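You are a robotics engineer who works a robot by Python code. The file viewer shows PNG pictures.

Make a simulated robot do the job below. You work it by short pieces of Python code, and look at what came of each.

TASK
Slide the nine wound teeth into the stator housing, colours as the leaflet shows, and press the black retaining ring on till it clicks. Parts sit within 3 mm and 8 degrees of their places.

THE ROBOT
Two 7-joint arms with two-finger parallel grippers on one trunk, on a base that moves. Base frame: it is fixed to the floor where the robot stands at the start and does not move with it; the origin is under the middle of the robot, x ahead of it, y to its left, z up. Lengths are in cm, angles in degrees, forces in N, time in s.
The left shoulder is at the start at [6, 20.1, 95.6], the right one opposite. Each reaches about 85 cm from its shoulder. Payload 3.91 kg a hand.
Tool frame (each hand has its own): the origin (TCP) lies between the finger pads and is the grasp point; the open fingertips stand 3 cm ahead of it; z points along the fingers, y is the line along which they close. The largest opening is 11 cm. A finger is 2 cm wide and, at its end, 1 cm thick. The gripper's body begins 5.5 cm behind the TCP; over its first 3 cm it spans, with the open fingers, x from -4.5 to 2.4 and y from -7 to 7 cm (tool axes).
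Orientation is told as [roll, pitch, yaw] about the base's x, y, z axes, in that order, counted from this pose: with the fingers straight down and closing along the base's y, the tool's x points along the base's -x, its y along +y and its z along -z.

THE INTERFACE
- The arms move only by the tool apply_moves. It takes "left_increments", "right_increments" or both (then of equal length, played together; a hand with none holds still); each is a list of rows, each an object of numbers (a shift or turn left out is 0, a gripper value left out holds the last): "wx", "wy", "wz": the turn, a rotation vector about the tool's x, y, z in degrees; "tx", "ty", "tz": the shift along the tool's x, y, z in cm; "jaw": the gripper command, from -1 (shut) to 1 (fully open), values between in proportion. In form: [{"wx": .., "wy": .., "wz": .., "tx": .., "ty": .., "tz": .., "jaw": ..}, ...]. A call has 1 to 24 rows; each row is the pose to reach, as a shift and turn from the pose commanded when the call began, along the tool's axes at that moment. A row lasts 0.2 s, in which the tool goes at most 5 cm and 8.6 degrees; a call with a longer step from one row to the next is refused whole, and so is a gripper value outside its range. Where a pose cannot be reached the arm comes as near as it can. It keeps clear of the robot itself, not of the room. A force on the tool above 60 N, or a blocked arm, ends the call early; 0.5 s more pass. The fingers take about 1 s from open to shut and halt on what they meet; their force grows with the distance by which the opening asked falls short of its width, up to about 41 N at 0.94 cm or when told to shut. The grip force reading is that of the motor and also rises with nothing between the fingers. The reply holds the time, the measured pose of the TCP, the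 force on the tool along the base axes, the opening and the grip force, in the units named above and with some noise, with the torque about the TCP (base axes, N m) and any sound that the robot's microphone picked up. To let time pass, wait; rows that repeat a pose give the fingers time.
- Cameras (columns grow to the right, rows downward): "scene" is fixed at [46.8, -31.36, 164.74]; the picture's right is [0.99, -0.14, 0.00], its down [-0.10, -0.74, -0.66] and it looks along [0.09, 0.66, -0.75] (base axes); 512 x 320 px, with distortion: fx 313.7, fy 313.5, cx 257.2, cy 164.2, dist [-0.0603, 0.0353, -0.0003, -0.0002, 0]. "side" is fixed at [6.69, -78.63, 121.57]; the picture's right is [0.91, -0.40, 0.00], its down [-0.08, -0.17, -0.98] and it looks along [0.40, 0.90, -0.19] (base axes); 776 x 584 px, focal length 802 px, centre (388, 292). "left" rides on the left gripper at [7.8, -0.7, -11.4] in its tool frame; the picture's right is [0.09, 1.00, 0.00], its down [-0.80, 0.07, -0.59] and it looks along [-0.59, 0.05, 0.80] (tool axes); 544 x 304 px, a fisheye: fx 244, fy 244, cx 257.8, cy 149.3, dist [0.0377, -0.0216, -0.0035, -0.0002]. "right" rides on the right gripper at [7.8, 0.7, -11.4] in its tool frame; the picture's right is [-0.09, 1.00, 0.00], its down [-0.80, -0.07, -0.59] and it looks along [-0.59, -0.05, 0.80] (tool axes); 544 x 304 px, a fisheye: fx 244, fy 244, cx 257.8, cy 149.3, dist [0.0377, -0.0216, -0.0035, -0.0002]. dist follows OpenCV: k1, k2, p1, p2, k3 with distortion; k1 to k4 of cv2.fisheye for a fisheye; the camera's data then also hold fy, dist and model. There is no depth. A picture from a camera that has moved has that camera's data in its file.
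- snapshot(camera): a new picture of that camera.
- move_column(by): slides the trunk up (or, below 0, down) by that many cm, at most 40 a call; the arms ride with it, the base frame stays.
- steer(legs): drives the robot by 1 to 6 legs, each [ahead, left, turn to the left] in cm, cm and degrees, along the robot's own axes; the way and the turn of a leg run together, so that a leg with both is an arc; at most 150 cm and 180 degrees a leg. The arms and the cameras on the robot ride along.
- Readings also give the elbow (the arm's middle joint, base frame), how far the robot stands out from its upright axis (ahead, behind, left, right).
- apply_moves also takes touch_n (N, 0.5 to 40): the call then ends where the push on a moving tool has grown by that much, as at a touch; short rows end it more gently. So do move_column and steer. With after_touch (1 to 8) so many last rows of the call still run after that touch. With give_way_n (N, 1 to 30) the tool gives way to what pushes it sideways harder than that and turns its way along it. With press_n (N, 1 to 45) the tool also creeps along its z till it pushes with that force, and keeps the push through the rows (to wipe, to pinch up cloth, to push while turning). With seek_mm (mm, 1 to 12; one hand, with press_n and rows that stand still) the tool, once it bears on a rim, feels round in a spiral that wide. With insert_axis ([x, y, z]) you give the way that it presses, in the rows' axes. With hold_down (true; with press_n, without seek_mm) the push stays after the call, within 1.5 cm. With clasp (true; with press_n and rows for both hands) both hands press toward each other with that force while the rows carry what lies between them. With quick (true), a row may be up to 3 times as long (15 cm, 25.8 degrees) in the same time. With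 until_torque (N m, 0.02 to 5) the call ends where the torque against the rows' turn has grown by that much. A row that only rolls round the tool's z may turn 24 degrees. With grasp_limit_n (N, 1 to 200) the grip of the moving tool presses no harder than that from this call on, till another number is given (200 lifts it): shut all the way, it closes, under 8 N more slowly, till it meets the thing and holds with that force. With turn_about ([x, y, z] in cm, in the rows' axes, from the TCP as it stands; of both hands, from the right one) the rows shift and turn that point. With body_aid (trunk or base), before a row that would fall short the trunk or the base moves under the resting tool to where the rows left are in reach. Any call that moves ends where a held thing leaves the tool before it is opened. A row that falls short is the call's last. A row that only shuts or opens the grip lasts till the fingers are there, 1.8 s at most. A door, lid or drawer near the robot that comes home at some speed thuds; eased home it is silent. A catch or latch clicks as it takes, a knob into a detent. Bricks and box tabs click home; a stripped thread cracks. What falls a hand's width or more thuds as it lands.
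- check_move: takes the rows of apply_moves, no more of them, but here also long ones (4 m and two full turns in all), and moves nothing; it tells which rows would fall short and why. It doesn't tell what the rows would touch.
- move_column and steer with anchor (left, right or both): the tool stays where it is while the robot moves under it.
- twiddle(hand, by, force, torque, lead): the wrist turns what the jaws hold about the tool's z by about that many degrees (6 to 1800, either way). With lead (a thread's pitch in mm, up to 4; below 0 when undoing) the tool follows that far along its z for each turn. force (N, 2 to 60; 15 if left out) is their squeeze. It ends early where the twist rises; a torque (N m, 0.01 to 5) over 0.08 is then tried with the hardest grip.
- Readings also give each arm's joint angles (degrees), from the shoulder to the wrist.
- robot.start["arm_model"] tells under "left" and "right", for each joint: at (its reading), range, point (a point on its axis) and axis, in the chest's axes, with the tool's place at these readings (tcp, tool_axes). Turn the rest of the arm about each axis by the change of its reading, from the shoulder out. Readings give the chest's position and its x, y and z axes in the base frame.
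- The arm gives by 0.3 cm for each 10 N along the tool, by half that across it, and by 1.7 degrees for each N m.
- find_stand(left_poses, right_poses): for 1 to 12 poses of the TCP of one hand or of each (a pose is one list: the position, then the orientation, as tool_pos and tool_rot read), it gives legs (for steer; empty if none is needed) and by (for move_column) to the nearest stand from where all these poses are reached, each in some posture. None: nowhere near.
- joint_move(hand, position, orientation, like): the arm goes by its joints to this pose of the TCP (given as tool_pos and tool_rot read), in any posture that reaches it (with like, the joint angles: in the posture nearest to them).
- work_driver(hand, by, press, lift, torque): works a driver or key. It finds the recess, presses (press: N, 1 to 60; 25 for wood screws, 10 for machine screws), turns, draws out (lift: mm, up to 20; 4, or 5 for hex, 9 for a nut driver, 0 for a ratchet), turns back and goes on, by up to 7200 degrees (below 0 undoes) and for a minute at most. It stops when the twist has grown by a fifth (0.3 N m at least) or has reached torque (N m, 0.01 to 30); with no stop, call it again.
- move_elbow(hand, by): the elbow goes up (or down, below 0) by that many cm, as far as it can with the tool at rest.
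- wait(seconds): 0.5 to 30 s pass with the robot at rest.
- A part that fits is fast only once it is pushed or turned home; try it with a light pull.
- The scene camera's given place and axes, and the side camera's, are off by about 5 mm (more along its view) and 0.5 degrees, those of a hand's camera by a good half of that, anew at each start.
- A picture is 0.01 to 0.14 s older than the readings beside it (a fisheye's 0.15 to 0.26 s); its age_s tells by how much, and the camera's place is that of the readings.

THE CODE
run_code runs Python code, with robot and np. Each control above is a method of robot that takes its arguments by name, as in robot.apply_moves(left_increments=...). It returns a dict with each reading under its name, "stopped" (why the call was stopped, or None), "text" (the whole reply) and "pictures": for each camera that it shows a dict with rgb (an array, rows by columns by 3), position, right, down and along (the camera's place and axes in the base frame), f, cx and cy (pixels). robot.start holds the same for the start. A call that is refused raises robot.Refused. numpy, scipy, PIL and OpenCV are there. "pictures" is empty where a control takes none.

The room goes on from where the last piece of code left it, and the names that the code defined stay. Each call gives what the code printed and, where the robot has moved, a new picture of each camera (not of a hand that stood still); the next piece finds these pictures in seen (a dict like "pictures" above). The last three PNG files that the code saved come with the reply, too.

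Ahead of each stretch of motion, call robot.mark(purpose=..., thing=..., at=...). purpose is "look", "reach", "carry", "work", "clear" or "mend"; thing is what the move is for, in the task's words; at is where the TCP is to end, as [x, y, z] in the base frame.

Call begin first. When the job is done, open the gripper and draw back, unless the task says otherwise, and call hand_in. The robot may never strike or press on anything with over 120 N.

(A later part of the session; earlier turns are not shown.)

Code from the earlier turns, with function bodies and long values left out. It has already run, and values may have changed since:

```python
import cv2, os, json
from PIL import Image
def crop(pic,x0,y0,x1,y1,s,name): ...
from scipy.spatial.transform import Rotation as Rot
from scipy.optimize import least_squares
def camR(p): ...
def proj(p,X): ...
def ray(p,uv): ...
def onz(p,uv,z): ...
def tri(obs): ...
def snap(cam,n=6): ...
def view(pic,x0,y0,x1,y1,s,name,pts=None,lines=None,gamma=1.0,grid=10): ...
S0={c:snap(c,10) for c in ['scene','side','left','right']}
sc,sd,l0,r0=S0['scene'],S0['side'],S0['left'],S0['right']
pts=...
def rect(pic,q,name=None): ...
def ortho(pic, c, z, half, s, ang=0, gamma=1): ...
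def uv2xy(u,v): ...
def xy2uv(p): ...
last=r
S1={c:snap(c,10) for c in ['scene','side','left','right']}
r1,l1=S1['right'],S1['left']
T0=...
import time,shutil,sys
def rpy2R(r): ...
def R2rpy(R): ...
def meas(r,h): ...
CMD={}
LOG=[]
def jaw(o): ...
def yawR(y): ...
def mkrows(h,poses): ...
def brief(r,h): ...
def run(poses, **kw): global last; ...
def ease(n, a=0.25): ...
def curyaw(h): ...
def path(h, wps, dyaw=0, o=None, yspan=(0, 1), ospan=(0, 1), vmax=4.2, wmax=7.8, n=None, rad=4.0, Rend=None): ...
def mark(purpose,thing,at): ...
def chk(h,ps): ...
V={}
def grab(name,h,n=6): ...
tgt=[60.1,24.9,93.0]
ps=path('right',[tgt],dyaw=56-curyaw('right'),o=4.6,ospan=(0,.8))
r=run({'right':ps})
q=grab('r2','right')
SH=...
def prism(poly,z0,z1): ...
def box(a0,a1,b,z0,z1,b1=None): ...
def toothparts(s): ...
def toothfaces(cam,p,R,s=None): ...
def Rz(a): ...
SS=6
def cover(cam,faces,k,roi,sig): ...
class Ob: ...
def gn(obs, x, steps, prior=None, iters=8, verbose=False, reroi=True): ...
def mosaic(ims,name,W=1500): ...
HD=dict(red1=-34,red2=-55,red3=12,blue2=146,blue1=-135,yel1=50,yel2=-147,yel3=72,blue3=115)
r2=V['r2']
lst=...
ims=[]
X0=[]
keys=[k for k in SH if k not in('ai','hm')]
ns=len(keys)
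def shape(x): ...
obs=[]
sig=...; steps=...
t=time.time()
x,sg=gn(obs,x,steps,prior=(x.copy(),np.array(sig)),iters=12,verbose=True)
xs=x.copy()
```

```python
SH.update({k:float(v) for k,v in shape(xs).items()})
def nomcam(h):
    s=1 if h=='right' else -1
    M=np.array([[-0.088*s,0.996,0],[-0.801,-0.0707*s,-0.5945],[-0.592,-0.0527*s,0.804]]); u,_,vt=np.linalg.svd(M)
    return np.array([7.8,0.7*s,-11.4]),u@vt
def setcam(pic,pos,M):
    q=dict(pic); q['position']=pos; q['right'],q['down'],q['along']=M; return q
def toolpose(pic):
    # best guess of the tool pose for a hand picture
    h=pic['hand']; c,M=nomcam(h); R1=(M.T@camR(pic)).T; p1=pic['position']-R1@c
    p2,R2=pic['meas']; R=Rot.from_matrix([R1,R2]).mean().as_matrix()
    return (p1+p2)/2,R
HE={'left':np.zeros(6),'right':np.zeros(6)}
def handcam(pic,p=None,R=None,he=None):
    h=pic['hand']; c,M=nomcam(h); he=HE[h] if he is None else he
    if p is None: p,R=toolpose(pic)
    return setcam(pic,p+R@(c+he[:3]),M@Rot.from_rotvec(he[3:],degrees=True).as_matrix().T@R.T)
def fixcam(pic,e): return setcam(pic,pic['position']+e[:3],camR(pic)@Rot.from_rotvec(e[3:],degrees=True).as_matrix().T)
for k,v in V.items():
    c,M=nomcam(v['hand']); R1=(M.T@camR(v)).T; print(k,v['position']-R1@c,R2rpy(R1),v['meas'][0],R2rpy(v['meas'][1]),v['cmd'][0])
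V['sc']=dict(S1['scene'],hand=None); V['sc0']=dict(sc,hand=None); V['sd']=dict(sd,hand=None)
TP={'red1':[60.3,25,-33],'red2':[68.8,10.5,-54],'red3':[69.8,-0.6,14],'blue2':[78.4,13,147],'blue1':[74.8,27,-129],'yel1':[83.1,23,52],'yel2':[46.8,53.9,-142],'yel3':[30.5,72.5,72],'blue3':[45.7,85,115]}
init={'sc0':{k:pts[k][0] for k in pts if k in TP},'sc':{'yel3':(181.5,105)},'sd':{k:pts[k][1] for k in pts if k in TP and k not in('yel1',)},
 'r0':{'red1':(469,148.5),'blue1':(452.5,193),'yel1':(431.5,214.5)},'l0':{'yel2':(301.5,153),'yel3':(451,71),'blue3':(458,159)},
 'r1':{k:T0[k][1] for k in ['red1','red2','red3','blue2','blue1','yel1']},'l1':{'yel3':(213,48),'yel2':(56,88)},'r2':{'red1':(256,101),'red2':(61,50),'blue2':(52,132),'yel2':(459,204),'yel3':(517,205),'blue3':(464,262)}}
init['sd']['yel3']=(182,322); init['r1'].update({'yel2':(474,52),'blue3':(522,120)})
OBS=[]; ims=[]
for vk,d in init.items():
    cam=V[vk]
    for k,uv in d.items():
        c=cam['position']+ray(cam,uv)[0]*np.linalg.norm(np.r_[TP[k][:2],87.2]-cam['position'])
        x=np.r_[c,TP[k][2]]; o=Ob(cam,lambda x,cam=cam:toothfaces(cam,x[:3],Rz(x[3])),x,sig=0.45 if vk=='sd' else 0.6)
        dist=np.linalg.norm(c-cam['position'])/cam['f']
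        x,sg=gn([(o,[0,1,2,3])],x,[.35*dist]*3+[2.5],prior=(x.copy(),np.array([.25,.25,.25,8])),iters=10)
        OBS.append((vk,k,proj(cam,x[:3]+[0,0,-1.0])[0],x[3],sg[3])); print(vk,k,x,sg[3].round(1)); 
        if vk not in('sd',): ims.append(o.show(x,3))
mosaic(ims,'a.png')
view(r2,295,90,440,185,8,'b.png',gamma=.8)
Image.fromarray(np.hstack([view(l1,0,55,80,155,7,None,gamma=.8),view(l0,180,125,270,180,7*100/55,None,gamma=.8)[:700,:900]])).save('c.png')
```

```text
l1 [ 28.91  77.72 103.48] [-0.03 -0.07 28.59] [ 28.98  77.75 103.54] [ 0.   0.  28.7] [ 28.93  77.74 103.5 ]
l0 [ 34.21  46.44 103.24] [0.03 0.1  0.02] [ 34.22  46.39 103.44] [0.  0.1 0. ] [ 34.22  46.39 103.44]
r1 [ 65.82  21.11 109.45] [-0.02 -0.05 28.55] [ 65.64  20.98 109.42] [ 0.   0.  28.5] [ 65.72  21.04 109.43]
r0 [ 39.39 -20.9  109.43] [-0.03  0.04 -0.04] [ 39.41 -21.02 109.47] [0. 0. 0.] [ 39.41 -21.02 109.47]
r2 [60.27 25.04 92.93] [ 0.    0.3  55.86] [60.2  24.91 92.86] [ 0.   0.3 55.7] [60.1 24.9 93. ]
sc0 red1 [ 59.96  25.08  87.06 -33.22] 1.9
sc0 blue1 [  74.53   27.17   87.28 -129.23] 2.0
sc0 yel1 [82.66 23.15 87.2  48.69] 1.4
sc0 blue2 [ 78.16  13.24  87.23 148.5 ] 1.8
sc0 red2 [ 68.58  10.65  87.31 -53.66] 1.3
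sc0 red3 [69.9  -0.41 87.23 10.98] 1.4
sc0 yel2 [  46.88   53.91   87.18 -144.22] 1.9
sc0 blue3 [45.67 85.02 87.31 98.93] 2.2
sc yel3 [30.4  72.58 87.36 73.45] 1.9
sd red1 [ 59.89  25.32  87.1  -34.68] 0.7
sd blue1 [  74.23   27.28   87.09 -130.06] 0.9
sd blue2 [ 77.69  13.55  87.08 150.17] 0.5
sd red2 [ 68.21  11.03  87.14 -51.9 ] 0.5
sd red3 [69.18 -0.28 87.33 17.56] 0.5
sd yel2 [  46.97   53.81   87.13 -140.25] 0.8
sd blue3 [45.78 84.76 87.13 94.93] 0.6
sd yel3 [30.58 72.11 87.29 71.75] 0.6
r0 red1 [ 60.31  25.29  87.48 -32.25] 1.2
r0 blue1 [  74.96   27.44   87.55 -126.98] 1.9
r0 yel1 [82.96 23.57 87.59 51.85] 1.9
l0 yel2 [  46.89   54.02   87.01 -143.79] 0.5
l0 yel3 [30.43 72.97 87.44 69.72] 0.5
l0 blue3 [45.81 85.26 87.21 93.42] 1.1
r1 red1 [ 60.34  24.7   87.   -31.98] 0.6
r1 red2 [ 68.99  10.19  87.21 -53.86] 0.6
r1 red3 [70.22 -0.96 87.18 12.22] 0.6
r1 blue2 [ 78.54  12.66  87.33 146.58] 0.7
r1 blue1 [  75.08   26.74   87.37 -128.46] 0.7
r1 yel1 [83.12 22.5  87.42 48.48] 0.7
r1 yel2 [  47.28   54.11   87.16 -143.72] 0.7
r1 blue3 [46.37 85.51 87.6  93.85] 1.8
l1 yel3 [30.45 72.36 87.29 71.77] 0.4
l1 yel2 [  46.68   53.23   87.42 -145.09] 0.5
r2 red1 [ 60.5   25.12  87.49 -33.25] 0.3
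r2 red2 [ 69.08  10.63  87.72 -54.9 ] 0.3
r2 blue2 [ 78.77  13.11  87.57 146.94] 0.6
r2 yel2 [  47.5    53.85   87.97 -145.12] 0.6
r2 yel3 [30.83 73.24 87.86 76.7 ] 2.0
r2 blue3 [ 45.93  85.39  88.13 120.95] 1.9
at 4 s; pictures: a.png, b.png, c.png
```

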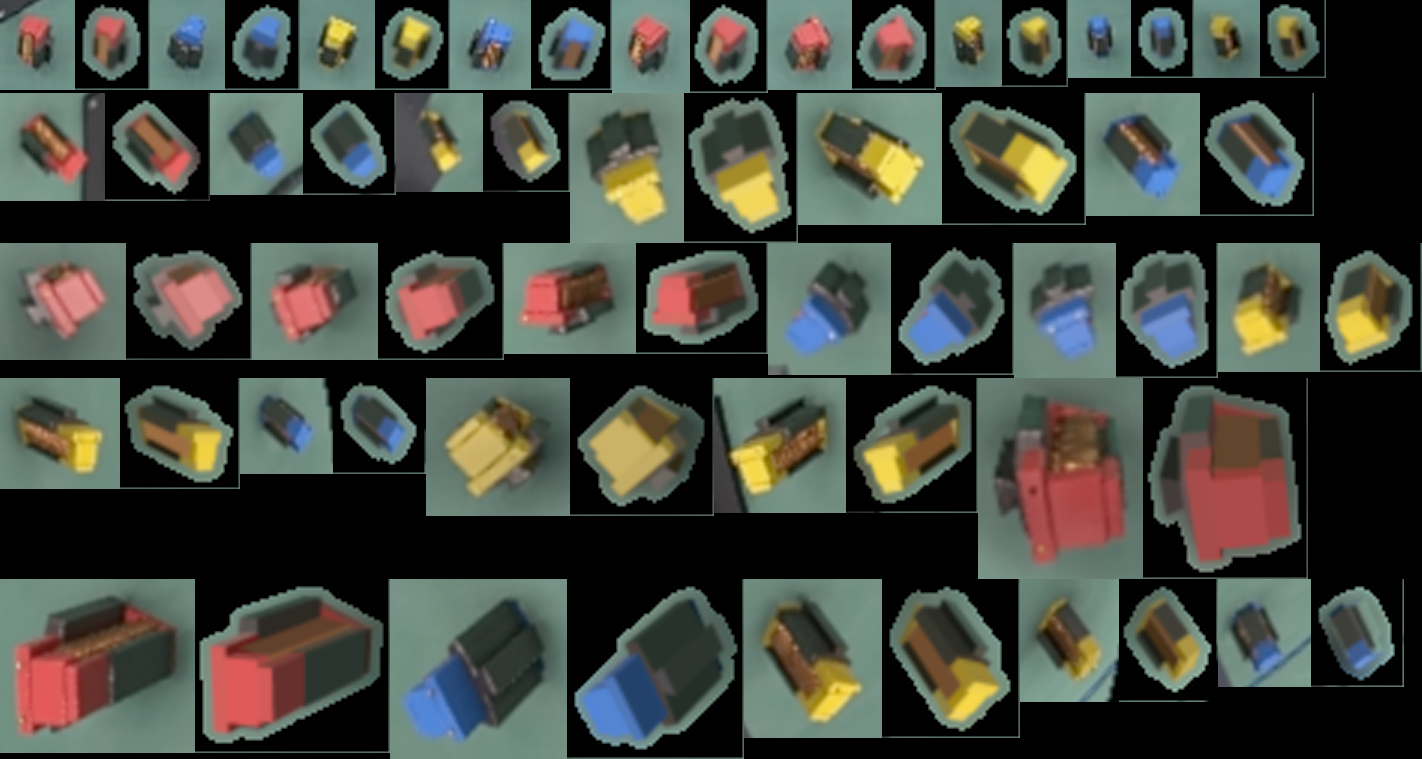

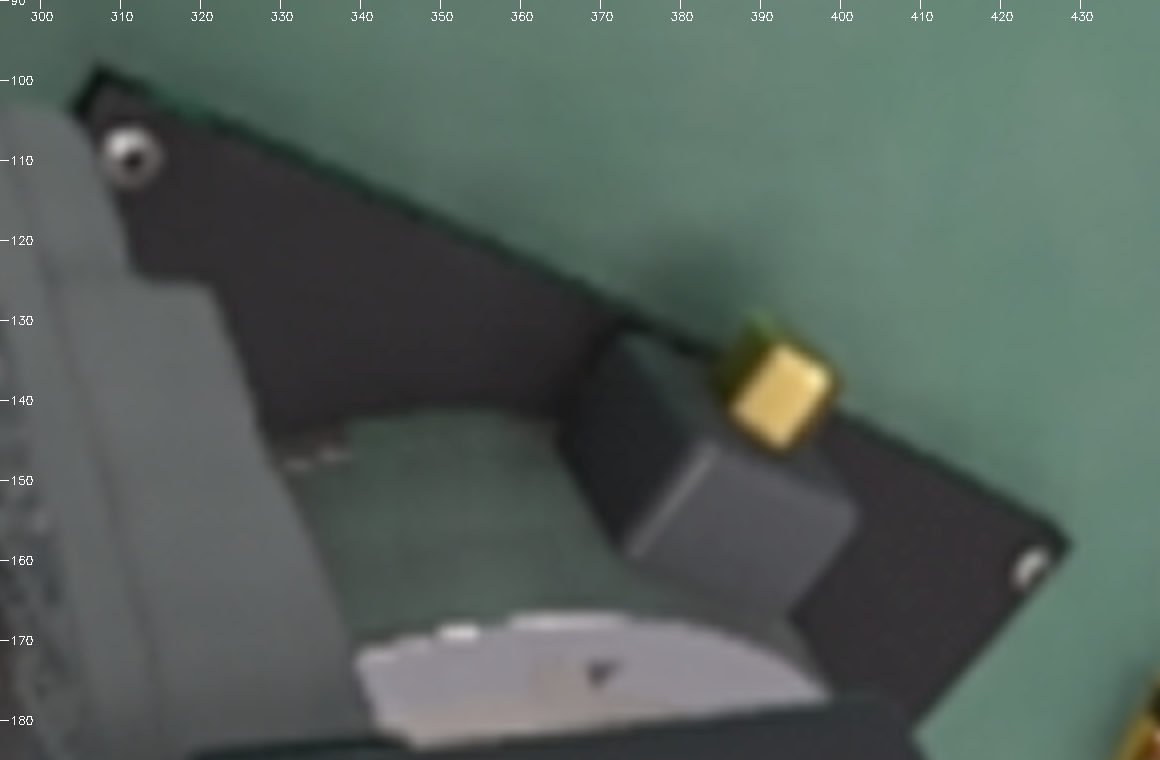

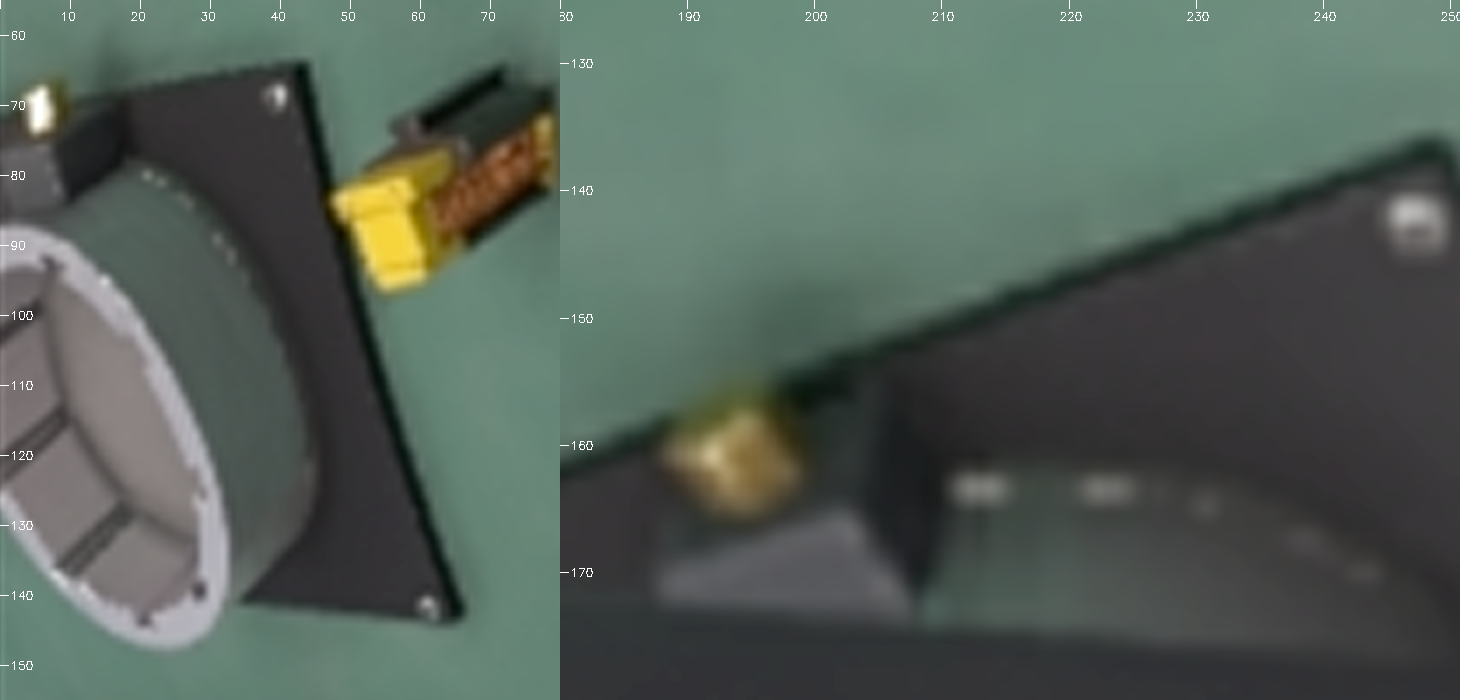

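```python
from scipy.ndimage import map_coordinates
def sample(img,uv): return np.stack([map_coordinates(img[...,c].astype(np.float32),[uv[...,1],uv[...,0]],order=3,mode='nearest') for c in range(3)],-1)
def findedges(pic,uv,nrm,rng=2.5,minG=8,lum=0):
    t=np.arange(-rng-0.5,rng+0.51,0.1); tg=np.c_[-nrm[:,1],nrm[:,0]]
    Pp=np.mean([sample(pic['rgb'],uv[:,None,:]+t[None,:,None]*nrm[:,None,:]+d*tg[:,None,:]) for d in(-.7,0,.7)],0)
    D=Pp[:,10:]-Pp[:,:-10]; tt=t[5:-5]
    G=np.linalg.norm(D,axis=2) if lum==0 else np.maximum(0,lum*D.mean(2)*1.73)
    i=G.argmax(1); g=G.max(1); ok=(g>minG)&(i>1)&(i<len(tt)-2)
    return uv+tt[i][:,None]*nrm,ok,g
def curve_edges(pic,cam,X,X2,**kw):
    uv=proj(cam,X); d=proj(cam,X2)-uv; d/=np.linalg.norm(d,axis=1)[:,None]; nrm=np.c_[d[:,1],-d[:,0]]
    e,ok,g=findedges(pic,uv,nrm,**kw); Hh,W=pic['rgb'].shape[:2]
    ok&=(uv[:,0]>2)&(uv[:,0]<W-3)&(uv[:,1]>2)&(uv[:,1]<Hh-3)
    return e,nrm,ok
def circ(c,R,ang): a=np.radians(ang); return np.c_[c[0]+R*np.cos(a),c[1]+R*np.sin(a),np.full(len(a),c[2])]
SCR={'sc0':{'L':(233.4,155.8),'N':(263.3,187.5),'R':(299,165.8)},'sd':{'L':(318.7,369.7),'N':(402,389.2),'R':(456,367.2)},
 'r1':{'N':(332.7,23.3),'L':(427.4,30.3),'R':(329,113.2),'F':(413.4,109.7)},'r2':{'N':(311.3,109.6),'L':(424,160.8)},'l1':{'L':(39.4,68.7),'F':(61.3,141.7)},'l0':{'L':(247.3,142.6)},'r0':{'N':(476.8,128.4)}}
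FC={'r1':[((1,-1),(167.8,115.3)),((-1,-1),(174.8,139)),((1,1),(338.3,100.7)),((-1,1),(335.8,126.5))],
    'l1':[((1,-1),(174.8,94.5)),((-1,-1),(177.3,119.8)),((1,1),(343.3,109)),((-1,1),(336.2,132.8))],
    'r2':[((1,-1),(214.5,110.5)),((-1,-1),(219.2,135.5)),((1,1),(289.3,104.3))]}
class PV:
    def __init__(s): s.idx={}; s.x0=[]; s.sg=[]
    def add(s,k,x0,sg):
        x0=np.atleast_1d(x0).astype(float); s.idx[k]=slice(len(s.x0),len(s.x0)+len(x0)); s.x0+=list(x0); s.sg+=list(np.broadcast_to(sg,x0.shape))
RIM={}; FE={}
def BA(xprev=None):
    pv=PV()
    for k in('sd','sc'): pv.add('e'+k,np.zeros(6),[.5]*3+[.5]*3)
    for h in('left','right'): pv.add('he'+h,np.zeros(6),[.3]*3+[.4]*3)
    hv=[k for k in V if V[k]['hand'] and (k in SCR or k in RIM or any(o[0]==k for o in OBS))]
    for k in hv: pv.add('n'+k,np.zeros(6),[.06]*3+[.06]*3)
    for k in TP: pv.add(k,TP[k][:2],3)
    pv.add('zt',87.3,2); pv.add('hc',[60.2,42,86.9],2); pv.add('hR',7.0,.3); pv.add('pl',[60.2,42,82.8,28.65,7.9,8.9],2); pv.add('fing',[1.0,3.0,0.0],[.06,.05,.04])
    x0=np.array(pv.x0); sg=np.array(pv.sg); TPOSE={k:toolpose(V[k]) for k in hv}
    def cams(x):
        C={}
        for k in ['sc','sc0','sd']+hv:
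            v=V[k]
            if v['hand']:
                p,R=TPOSE[k]; n=x[pv.idx['n'+k]]; C[k]=handcam(v,p+n[:3],Rot.from_rotvec(n[3:],degrees=True).as_matrix()@R,x[pv.idx['he'+v['hand']]])
            else: C[k]=fixcam(v,x[pv.idx['e'+k[:2]]])
        return C
    def res(x,det=False):
        g=lambda k:x[pv.idx[k]]; C=cams(x); out={}
        for vk,k,uv,_,_ in OBS: out[vk+k]=(proj(C[vk],[*g(k),g('zt')[0]-1])[0]-uv)/0.35
        pl=g('pl')
        for vk,d in SCR.items():
            for k,uv in d.items():
                su,sv={'N':(-1,-1),'L':(-1,1),'R':(1,-1),'F':(1,1)}[k]; out[vk+'s'+k]=(proj(C[vk],pl[:3]+Rz(pl[3])@[su*pl[4],sv*pl[5],0])[0]-uv)/0.5
        for vk,(ang,e,nrm) in RIM.items(): out[vk+'rim']=((proj(C[vk],circ(g('hc'),g('hR')[0],ang))-e)*nrm).sum(1)/0.8
        f=g('fing')
        for vk in set(FC)|set(FE):
            h=V[vk]['hand']; cam=handcam(V[vk],np.zeros(3),np.eye(3),g('he'+h)); o=V[vk]['open']/2+f[2]
            if vk in FC: out[vk+'fc']=np.concatenate([(proj(cam,[sx*f[0],sy*o,f[1]])[0]-uv)/0.6 for (sx,sy),uv in FC[vk]])
            if vk in FE:
                Q,e,nrm=FE[vk]; out[vk+'fe']=((proj(cam,np.c_[Q[:,0]*f[0],Q[:,1]*o,Q[:,2]+f[1]])-e)*nrm).sum(1)/0.8
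        if det: return out,C
        return np.concatenate(list(out.values()))
    xs_=x0.copy()
    def full(x):
        r=res(x); r=np.sign(r)*np.sqrt(2*2.25*(np.sqrt(1+r*r/2.25)-1)); return np.r_[r,(x-x0)/sg]
    sol=least_squares(full,xs_,x_scale=np.minimum(sg,.3)); x=sol.x; sd_=np.sqrt(np.diag(np.linalg.inv(sol.jac.T@sol.jac)))
    out,C=res(x,True)
    return {k:x[i] for k,i in pv.idx.items()},{k:sd_[i] for k,i in pv.idx.items()},out,C
B,Bs,out,C=BA()
for k in B: print(k,B[k],Bs[k])
print({k:np.round(v,1).tolist() for k,v in out.items() if np.abs(v).max()>1.5})
```

```text
esd [-0.04 -0.35 -0.01  0.1  -0.11 -0.06] [0.33 0.2  0.27 0.08 0.13 0.12]
esc [ 0.12  0.48 -0.62  0.1   0.25 -0.35] [0.35 0.23 0.36 0.18 0.22 0.12]
heleft [-0.14 -0.11  0.33 -0.02 -0.75 -0.26] [0.07 0.05 0.09 0.12 0.19 0.11]
heright [-0.08  0.33  0.55 -0.08  0.23  0.09] [0.06 0.03 0.09 0.09 0.14 0.08]
nl1 [ 0.02  0.06 -0.02  0.02  0.    0.03] [0.05 0.06 0.06 0.06 0.06 0.06]
nl0 [ 0.05 -0.07  0.01 -0.02 -0.01 -0.03] [0.05 0.05 0.06 0.06 0.06 0.06]
nr1 [-0.02  0.15  0.03  0.03  0.01  0.07] [0.05 0.05 0.05 0.05 0.06 0.05]
nr0 [ 0.02 -0.03 -0.   -0.01 -0.   -0.04] [0.06 0.06 0.05 0.05 0.06 0.05]
nr2 [-0.06 -0.12 -0.01 -0.02 -0.01 -0.03] [0.05 0.04 0.05 0.05 0.06 0.05]
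red1 [59.97 24.94] [0.07 0.05]
red2 [68.42 10.75] [0.08 0.07]
red3 [69.62 -0.2 ] [0.09 0.09]
blue2 [77.79 13.17] [0.1  0.07]
blue1 [74.42 26.98] [0.1  0.08]
yel1 [82.32 22.86] [0.12 0.09]
yel2 [47.21 53.77] [0.07 0.07]
yel3 [30.9  72.67] [0.07 0.08]
blue3 [46.11 84.97] [0.1  0.16]
zt [87.39] [0.11]
hc [60.2 42.  86.9] [2. 2. 2.]
hR [7.] [0.3]
pl [60.25 41.83 82.91 28.42  7.78  8.8 ] [0.08 0.07 0.12 0.17 0.04 0.03]
fing [0.96 2.97 0.07] [0.01 0.05 0.03]
{'r0yel1': [-2.6, 0.4], 'r1blue3': [-0.6, -2.4], 'r2blue3': [-3.1, 0.6], 'r2fc': [-0.4, -0.4, 0.4, -0.4, -1.5, -0.4]}
at 4 s; pictures: none, as the robot has not moved
```

```python
def bodymask(h):
    m=np.ones((304,544),np.float32)
    if h=='right': poly=[(60,304),(72,215),(90,188),(150,190),(300,184),(418,171),(432,195),(470,304)]
    else: poly=[(45,304),(72,185),(92,157),(200,171),(330,178),(420,183),(440,225),(465,304)]
    cv2.fillPoly(m,[np.array(poly,np.int32)],0); 
    yy,xx=np.mgrid[:304,:544]; m[np.hypot(xx-257.8,yy-149.3)>266]=0
    return m
def fingermask(pic,grow=1.2):
    h=pic['hand']; cam=handcam(pic,np.zeros(3),np.eye(3)); o=pic['open']/2+0.07; m=np.zeros((304,544),np.uint8)
    for s in(1,-1):
        for (t,z0,z1,w) in((1.05,3.0,-5.5,1.03),(1.85,0.6,-5.5,1.1)):
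            Q=[(sx*w,s*(o+tt),z) for sx in(1,-1) for tt in(0,t) for z in(z0,z1)]
            hull=cv2.convexHull(np.round(proj(cam,Q)*16).astype(np.int32)); cv2.fillConvexPoly(m,hull,1,8,4)
    d=cv2.distanceTransform(1-m,cv2.DIST_L2,3)
    return (d>grow).astype(np.float32)*bodymask(h)
def inmask(m,uv):
    u=np.clip(np.round(uv).astype(int),0,[m.shape[1]-1,m.shape[0]-1]); return m[u[:,1],u[:,0]]>0
def getrim(vk,cam,hc,R,rng=2.5,step=5):
    ang=np.arange(0,360,step,dtype=float); e,nrm,ok=curve_edges(V[vk],cam,circ(hc,R,ang),circ(hc,R,ang+1),rng=rng,minG=12)
    if V[vk]['hand']: ok&=inmask(fingermask(V[vk],3.5),e)
    return ang[ok],e[ok],nrm[ok]
def getfe(vk):
    pic=V[vk]; cam=handcam(pic,np.zeros(3),np.eye(3)); f=B['fing']; o=pic['open']/2+f[2]; Q=[];Q2=[]
    for sy in(1,-1):
        for z in np.arange(-4.4,-0.3,0.3): Q.append((-1,sy,z)); Q2.append((-1,sy,z+.05))
        for xx in np.arange(-0.7,0.71,0.2): Q.append((xx,sy,0)); Q2.append((xx+.05,sy,0))
        for z in np.arange(-4.4,-0.3,0.3): Q.append((1,sy,z)); Q2.append((1,sy,z+.05))
    Q=np.array(Q,float);Q2=np.array(Q2,float); F=lambda Q:np.c_[Q[:,0]*f[0],Q[:,1]*o,Q[:,2]+f[1]]
    e,nrm,ok=curve_edges(pic,cam,F(Q),F(Q2),rng=1.8,minG=10); ok&=inmask(bodymask(pic['hand']),e)
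    return Q[ok],e[ok],nrm[ok]
OBS=[o for o in OBS if o[0]+o[1] not in('r0yel1','r2blue3')]
HE['left']=B['heleft'];HE['right']=B['heright']
hc=np.r_[B['pl'][:2],86.95]; hR=6.9
for it in range(3):
    for vk in('r0','r1','r2','l1','sc0','sd'): RIM[vk]=getrim(vk,C[vk],hc,hR,rng=2.5 if it==0 else 1.6)
    a,e,n=RIM['sd']; ok=np.cos(np.radians(a-246))>0.1; RIM['sd']=(a[ok],e[ok],n[ok])
    for vk in('r0','r1','r2','l0','l1'): FE[vk]=getfe(vk)
    B,Bs,out,C=BA(); hc=B['hc']; hR=B['hR'][0]; HE['left']=B['heleft'];HE['right']=B['heright']
for k in B: print(k,B[k],Bs[k])
print({k:round(float(np.sqrt(np.mean(v**2))),2) for k,v in out.items()})
mosaic([view(r1,345,30,435,125,7,None,pts=RIM['r1'][1],lines=[proj(C['r1'],circ(hc,hR,np.arange(0,361,5.)))]),view(r2,170,90,340,190,5,None,pts=FE['r2'][1],gamma=.7),view(l1,130,85,380,185,5,None,pts=FE['l1'][1],gamma=.7)],'a.png')
```

```text
esd [-0.16 -0.38  0.05  0.09 -0.09 -0.1 ] [0.32 0.19 0.26 0.08 0.12 0.11]
esc [ 0.16  0.44 -0.69  0.13  0.29 -0.38] [0.33 0.22 0.34 0.17 0.21 0.11]
heleft [-0.17 -0.11  0.28 -0.02 -0.61 -0.29] [0.04 0.03 0.06 0.09 0.15 0.09]
heright [-0.1   0.32  0.54 -0.11  0.33  0.06] [0.03 0.02 0.06 0.06 0.12 0.06]
nl1 [ 0.01  0.08 -0.02  0.02  0.01  0.04] [0.05 0.05 0.05 0.06 0.06 0.05]
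nl0 [ 0.06 -0.09  0.01 -0.01 -0.02 -0.04] [0.05 0.05 0.05 0.06 0.06 0.06]
nr1 [-0.02  0.15  0.03  0.02 -0.    0.05] [0.05 0.04 0.05 0.05 0.06 0.05]
nr0 [ 0.02 -0.02 -0.01 -0.03  0.01 -0.02] [0.05 0.06 0.05 0.05 0.06 0.05]
nr2 [-0.08 -0.13 -0.01 -0.01 -0.   -0.02] [0.04 0.04 0.04 0.05 0.06 0.05]
red1 [59.95 24.93] [0.05 0.05]
red2 [68.41 10.74] [0.07 0.06]
red3 [69.6  -0.22] [0.08 0.08]
blue2 [77.78 13.16] [0.09 0.06]
blue1 [74.4  26.96] [0.08 0.07]
yel1 [82.32 22.8 ] [0.11 0.08]
yel2 [47.19 53.76] [0.06 0.06]
yel3 [30.88 72.67] [0.06 0.07]
blue3 [46.15 85.05] [0.09 0.15]
zt [87.37] [0.08]
hc [60.24 41.81 87.19] [0.06 0.06 0.08]
hR [6.83] [0.02]
pl [60.22 41.81 82.9  28.39  7.78  8.8 ] [0.07 0.06 0.09 0.16 0.03 0.03]
fing [0.97 2.97 0.07] [0.01 0.05 0.01]
{'sc0red1': 0.02, 'sc0blue1': 0.27, 'sc0yel1': 0.53, 'sc0blue2': 0.63, 'sc0red2': 0.24, 'sc0red3': 0.59, 'sc0yel2': 0.15, 'sc0blue3': 0.51, 'scyel3': 0.5, 'sdred1': 0.48, 'sdblue1': 0.06, 'sdblue2': 0.18, 'sdred2': 0.54, 'sdred3': 0.15, 'sdyel2': 0.24, 'sdblue3': 0.29, 'sdyel3': 0.36, 'r0red1': 0.37, 'r0blue1': 0.5, 'l0yel2': 0.52, 'l0yel3': 0.52, 'l0blue3': 0.54, 'r1red1': 0.48, 'r1red2': 0.21, 'r1red3': 0.61, 'r1blue2': 0.42, 'r1blue1': 0.29, 'r1yel1': 0.23, 'r1yel2': 0.34, 'r1blue3': 1.09, 'l1yel3': 0.27, 'l1yel2': 0.46, 'r2red1': 0.32, 'r2red2': 0.42, 'r2blue2': 0.92, 'r2yel2': 0.33, 'r2yel3': 0.19, 'sc0sL': 0.21, 'sc0sN': 0.4, 'sc0sR': 0.4, 'sdsL': 0.48, 'sdsN': 0.32, 'sdsR': 0.36, 'r1sN': 0.32, 'r1sL': 0.52, 'r1sR': 0.4, 'r1sF': 0.39, 'r2sN': 0.55, 'r2sL': 0.55, 'l1sL': 0.19, 'l1sF': 0.41, 'l0sL': 0.67, 'r0sN': 0.36, 'r0rim': 0.63, 'r1rim': 0.24, 'r2rim': 0.38, 'l1rim': 0.24, 'sc0rim': 0.43, 'sdrim': 0.45, 'l0fe': 0.39, 'r0fe': 0.46, 'r1fc': 0.57, 'r1fe': 0.36, 'r2fc': 0.73, 'r2fe': 0.65, 'l1fc': 0.44, 'l1fe': 0.3}
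at 4 s; pictures: a.png
```

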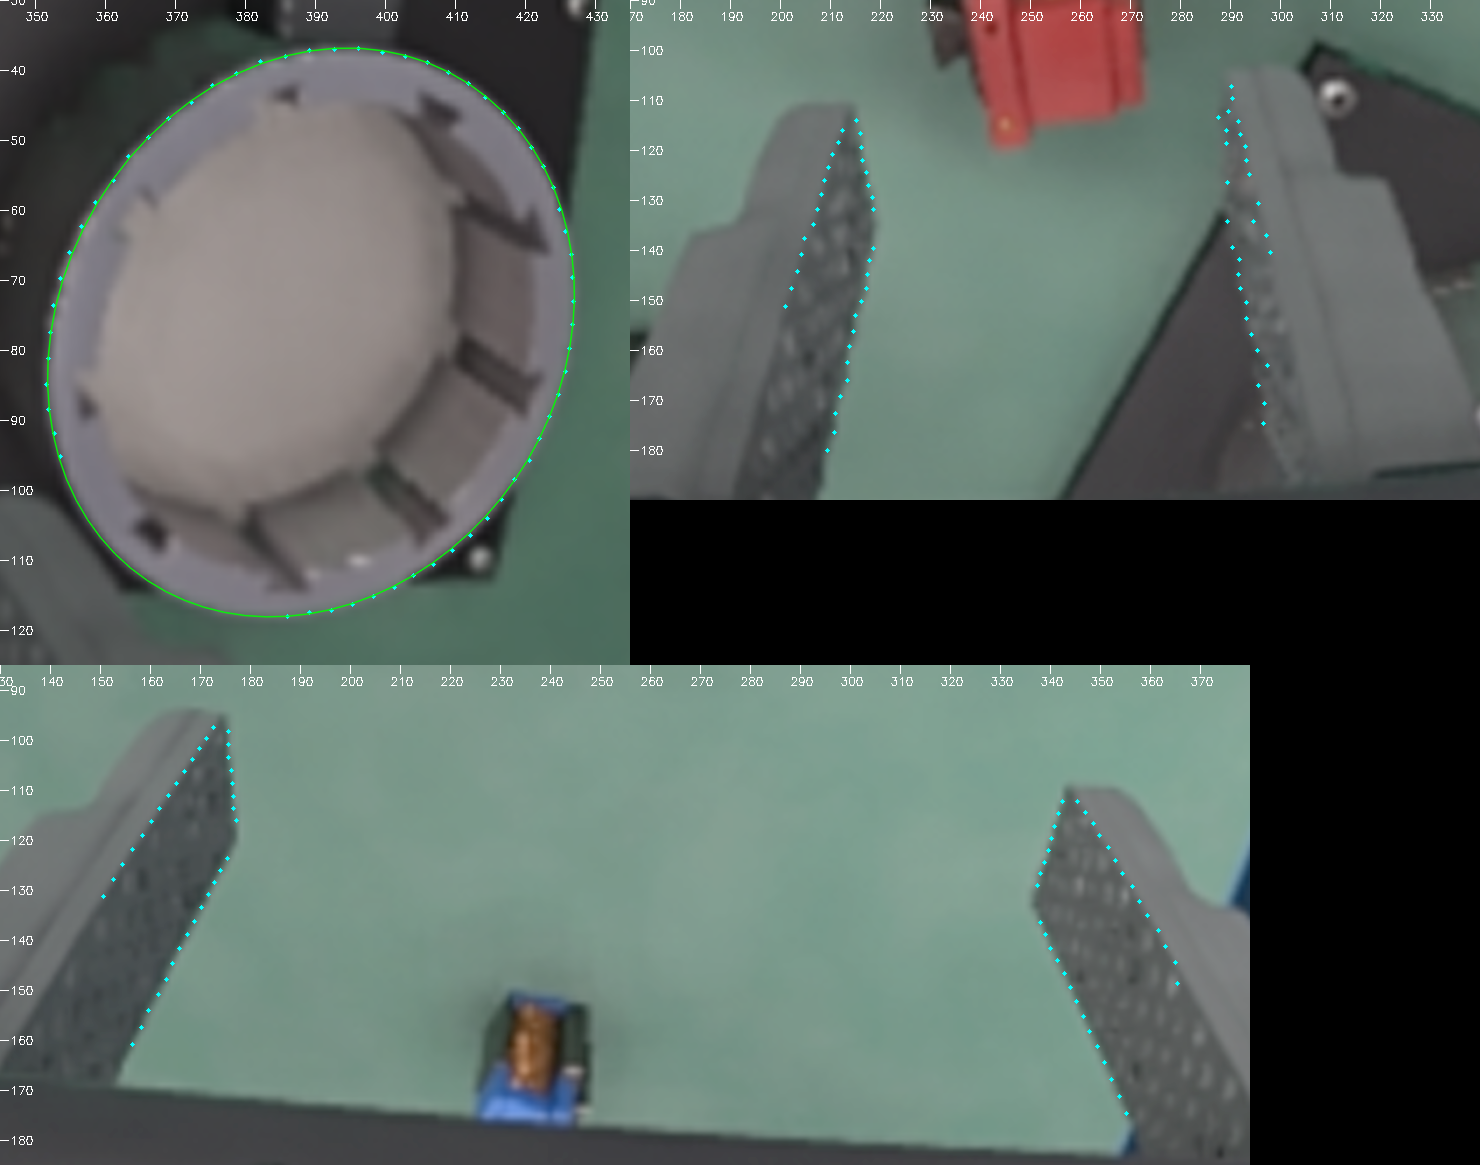

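```python
ZT=float(B['zt'][0])
for k in TP:
    a=np.array([(o[3],o[4]) for o in OBS if o[1]==k and o[0]!='sd']); TP[k]=[*B[k],float((a[:,0]/a[:,1]**2).sum()/(1/a[:,1]**2).sum())]
print({k:np.round(v,2).tolist() for k,v in TP.items()})
lst2=[('red1','r2'),('red2','r2'),('blue2','r2'),('red1','r1'),('red2','r1'),('blue1','r1'),('yel2','l0'),('yel3','l0'),('yel3','l1'),('yel2','l1'),('red2','sd'),('blue1','sd'),('red3','sd')]
x=np.r_[[SH[k] for k in keys],np.concatenate([[*TP[k][:2],ZT,TP[k][2]] for k,v in lst2])]
obs=[]; sig=[0.15]*ns; steps=[.04]*ns
for j,(k,vk) in enumerate(lst2):
    b=ns+4*j; cam=C[vk]
    obs.append((Ob(cam,lambda x,cam=cam,b=b:toothfaces(cam,x[b:b+3],Rz(x[b+3]),shape(x)),x,sig=0.45 if vk=='sd' else 0.6),list(range(ns))+list(range(b,b+4))))
    sig+=[.1,.1,.01,1]; steps+=[.04,.04,.04,1.5]
x,sg=gn(obs,x,steps,prior=(x.copy(),np.array(sig)),iters=8)
SH.update({k:float(v) for k,v in shape(x).items()}); print({k:round(v,2) for k,v in SH.items()})
HS=dict(R=6.83,Rb=5.65,Rg=6.2,g0=0.42,g1=0.62,D=3.6)
def housefaces(cam,c,th,s=None,plain=False):
    s=s or HS; c=np.array(c,float); F=[]; cp=cam['position']-c
    inner=[]; 
    for i in range(9):
        R_=Rz(th+40*i)[:2,:2]; a0=np.sqrt(s['Rb']**2-s['g0']**2); d0=np.degrees(np.arcsin(s['g0']/s['Rb']))
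        for j,q in enumerate([(a0,-s['g0']),(s['Rg'],-s['g1']),(s['Rg'],s['g1'])]): inner.append((R_@q,i*6+j))
        for j,a in enumerate(np.linspace(d0,40-d0,7)[:-1]): inner.append((R_@[s['Rb']*np.cos(np.radians(a)),s['Rb']*np.sin(np.radians(a))],i*6+3+j//2))
    Pn=np.array([q for q,l in inner]); n=len(Pn); ang=np.arange(0,360,5.)
    out=circ([0,0,0],s['R'],ang)
    for i in range(72):
        p,q=out[i],out[(i+1)%72]; m=(p+q)/2
        if (cp-m)[:2]@m[:2]>0: F.append((np.array([p,q,q-[0,0,2.0],p-[0,0,2.0]])+c,57+i//6))
    F.append((circ([0,0,-s['D']],s['Rg'],ang)+c,1)); W=[]
    for i in range(n):
        p,q=Pn[i],Pn[(i+1)%n]; nn=np.array([-(q-p)[1],(q-p)[0]])
        if nn@(cp[:2]-p)>0: W.append((np.linalg.norm(cp[:2]-(p+q)/2),np.array([[*p,0],[*q,0],[*q,-s['D']],[*p,-s['D']]])+c,3+inner[i][1]))
    fl=F.pop(); F=[fl]+[(v,l) for d,v,l in sorted(W,key=lambda t:-t[0])]+F
    P3=np.c_[Pn,np.zeros(n)]; F.append((np.vstack([out,out[:1],P3[:1],P3[::-1]])+c,2))
    return F,70
def ringmask(cam,c,r0,r1):
    m=np.zeros(cam['rgb'].shape[:2],np.uint8); ang=np.arange(0,360,5.)
    cv2.fillPoly(m,[np.round(proj(cam,circ(c,r1,ang))*16).astype(np.int32)],1,8,4)
    if r0>0: cv2.fillPoly(m,[np.round(proj(cam,circ(c,r0,ang))*16).astype(np.int32)],0,8,4)
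    return m.astype(np.float32)
hk=list(HS); x=np.r_[B['hc'],28.4,[HS[k] for k in hk]]; obs=[]
for vk in('r1','l1','r0'):
    cam=C[vk]; m=ringmask(cam,B['hc'],0,7.3)*fingermask(V[vk],2)
    obs.append((Ob(cam,lambda x,cam=cam:housefaces(cam,x[:3],x[3],dict(zip(hk,x[4:]))),x,sig=0.6,mask=m),list(range(10))))
x,sg=gn(obs,x,[.04,.04,.04,.4]+[.05]*5+[.1],prior=(x.copy(),np.array([.05,.05,.02,1]+[.3]*5+[1])),iters=12)
print(x,sg); xh=x.copy(); mosaic([o.show(x,7) for o,i in obs],'a.png')
```

```text
{'red1': [59.95, 24.93, -32.94], 'red2': [68.41, 10.74, -54.66], 'red3': [69.6, -0.22, 12.04], 'blue2': [77.78, 13.16, 146.89], 'blue1': [74.4, 26.96, -128.38], 'yel1': [82.32, 22.8, 48.53], 'yel2': [47.19, 53.76, -144.45], 'yel3': [30.88, 72.67, 71.2], 'blue3': [46.15, 85.05, 94.35]}
{'H': 5.35, 'hi': 3.77, 'hb': 0.44, 'ao': 1.2, 'ai': -1.2, 'a1': 0.58, 'a2': -0.64, 'bo': 1.25, 'bm': 0.94, 'bi': 0.78, 'hm': 4.8, 'bc': 0.93, 'by': 1.75, 'ay': 1.36, 'ayc': 1.55, 'ad': 2.08, 'bd0': 0.36, 'bd1': 0.58, 'bs': 0.79, 'bb': 1.61, 'bb2': 0.73, 'ay1': 0.69, 'as0': -1.27}
[60.24 41.8  87.18 28.54  6.82  5.63  6.14  0.43  0.66  4.31] [0.   0.01 0.01 0.09 0.01 0.01 0.01 0.01 0.03 0.02]
at 4 s; pictures: a.png
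```

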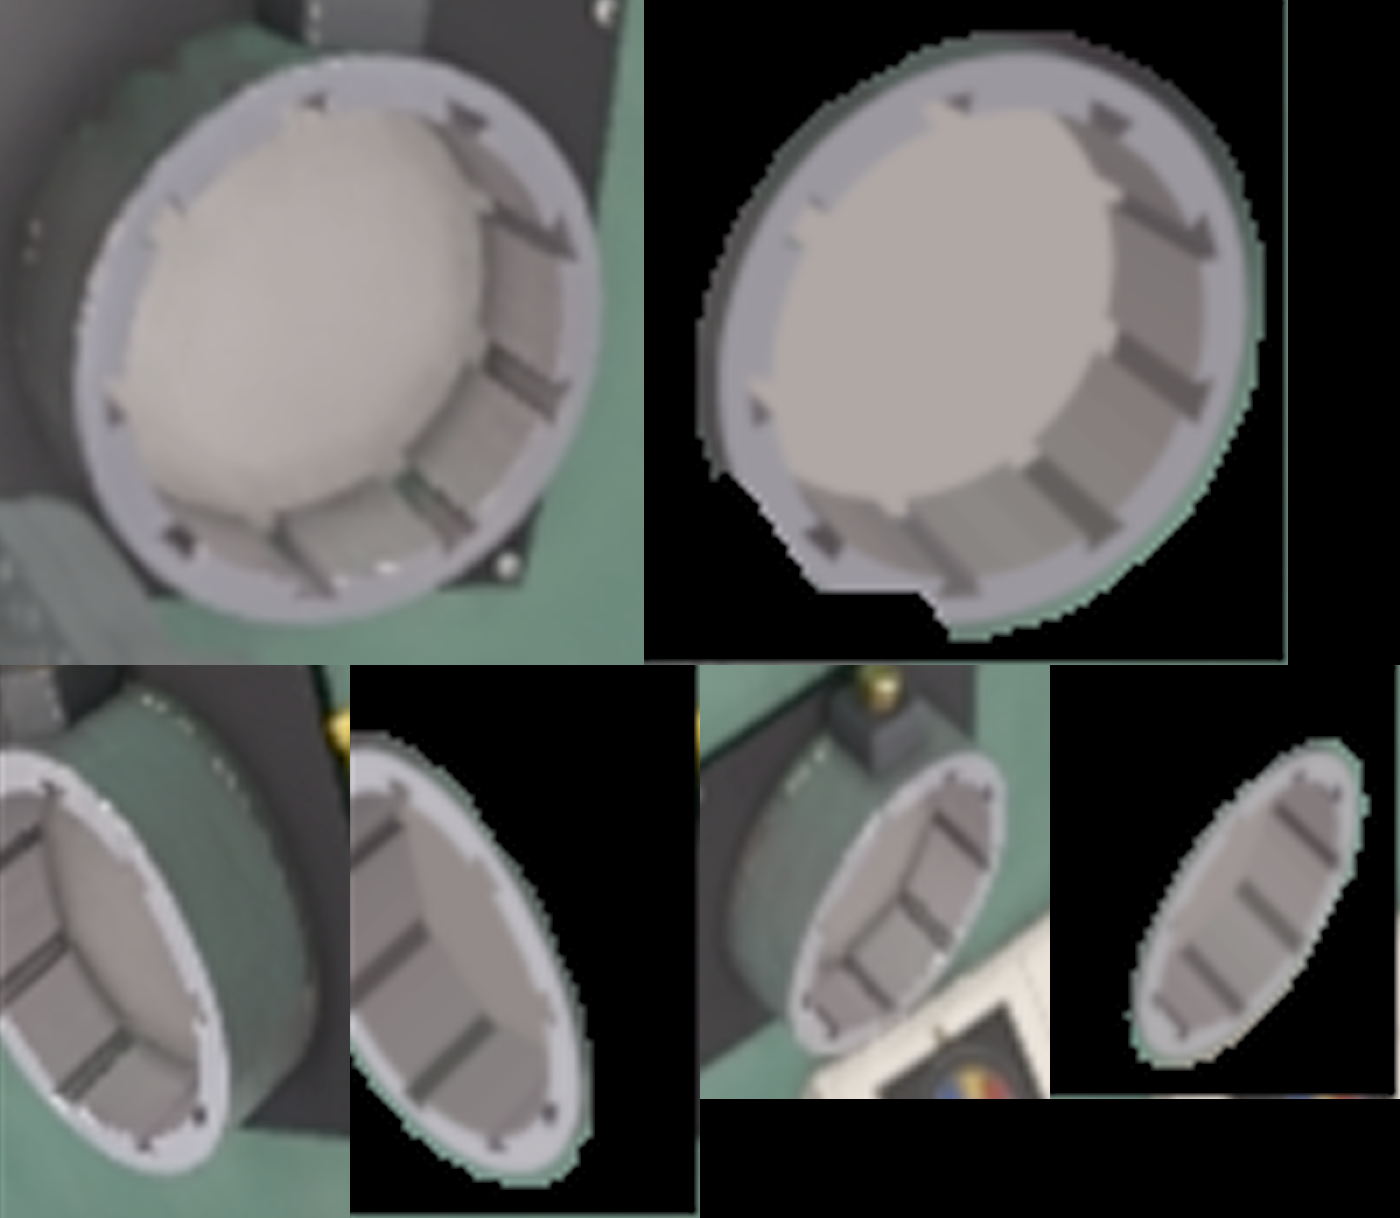

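```python
HS.update(dict(zip(hk,xh[4:]))); HS['D']=3.85; HC=np.array([60.24,41.80,87.18]); HTH=28.5; R0=4.03
def camcmd(pic):
    # camera placed by the commanded position and the measured orientation
    return handcam(pic,pic['cmd'][0],toolpose(pic)[1])
def fit_tooth(pic,k,name='a.png'):
    cam=camcmd(pic); x=np.r_[TP[k][:2],ZT,TP[k][2]]
    o=Ob(cam,lambda x:toothfaces(cam,x[:3],Rz(x[3])),x,sig=0.65,mask=fingermask(pic))
    x,sg=gn([(o,[0,1,2,3])],x,[.03,.03,.03,1.],prior=(x.copy(),np.array([.5,.5,.03,5])),iters=14)
    print('tooth',k,x,'prior',np.round(TP[k],2),'cost',round(o.solve(x),3),'tool meas-cmd',toolpose(pic)[0]-pic['cmd'][0]); Image.fromarray(o.show(x,8)).save(name); return x
def wrap(a): return (a+180)%360-180
GD=1.15
def pick(h,k,x,thing):
    tgt=np.array([x[0],x[1],ZT-GD+3]); dy=(x[3]+90-curyaw(h)+90)%180-90
    ps=path(h,[tgt],dyaw=dy,yspan=(0,.6),vmax=1.8)
    for i,(p,R,o) in enumerate(ps):  # finish the sideways part early
        f=min(1,(CMD[h]['p'][2]-p[2])/(CMD[h]['p'][2]-tgt[2])/0.5); p[:2]=CMD[h]['p'][:2]+(tgt[:2]-CMD[h]['p'][:2])*f
    ps.append((tgt,ps[-1][1],0.0))
    mark('reach',thing,tgt)
    return run({h:ps},grasp_limit_n=25)
xt=fit_tooth(V['r2'],'red1')
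r=pick('right','red1',xt,'red wound tooth')
q=grab('r3','right'); view(q,190,60,340,190,8,'b.png',gamma=.8)
```

```text
tooth red1 [ 59.93  25.04  87.37 -33.31] prior [ 59.95  24.93 -32.94] cost 0.262 tool meas-cmd [ 0.14  0.08 -0.11]
t 6.8 right pos [59.77, 25.0, 89.38] rot [0.1, 0.4, 56.7] F [-0.2, -0.1, -0.9] Tq [0.01, -0.01, 0.02] open 2.36 grip 23.1 J [-6.4, 15.0, 13.7, 118.0, -26.6, 57.8, 8.2] stopped None
{"right joints allow a turn about the tool's z of": [170.0, -190.0]}
   meas-cmd [-0.16 -0.04  0.16] [-0.28  0.3   0.01]
at 7 s; pictures: scene, right, side, a.png, b.png
```

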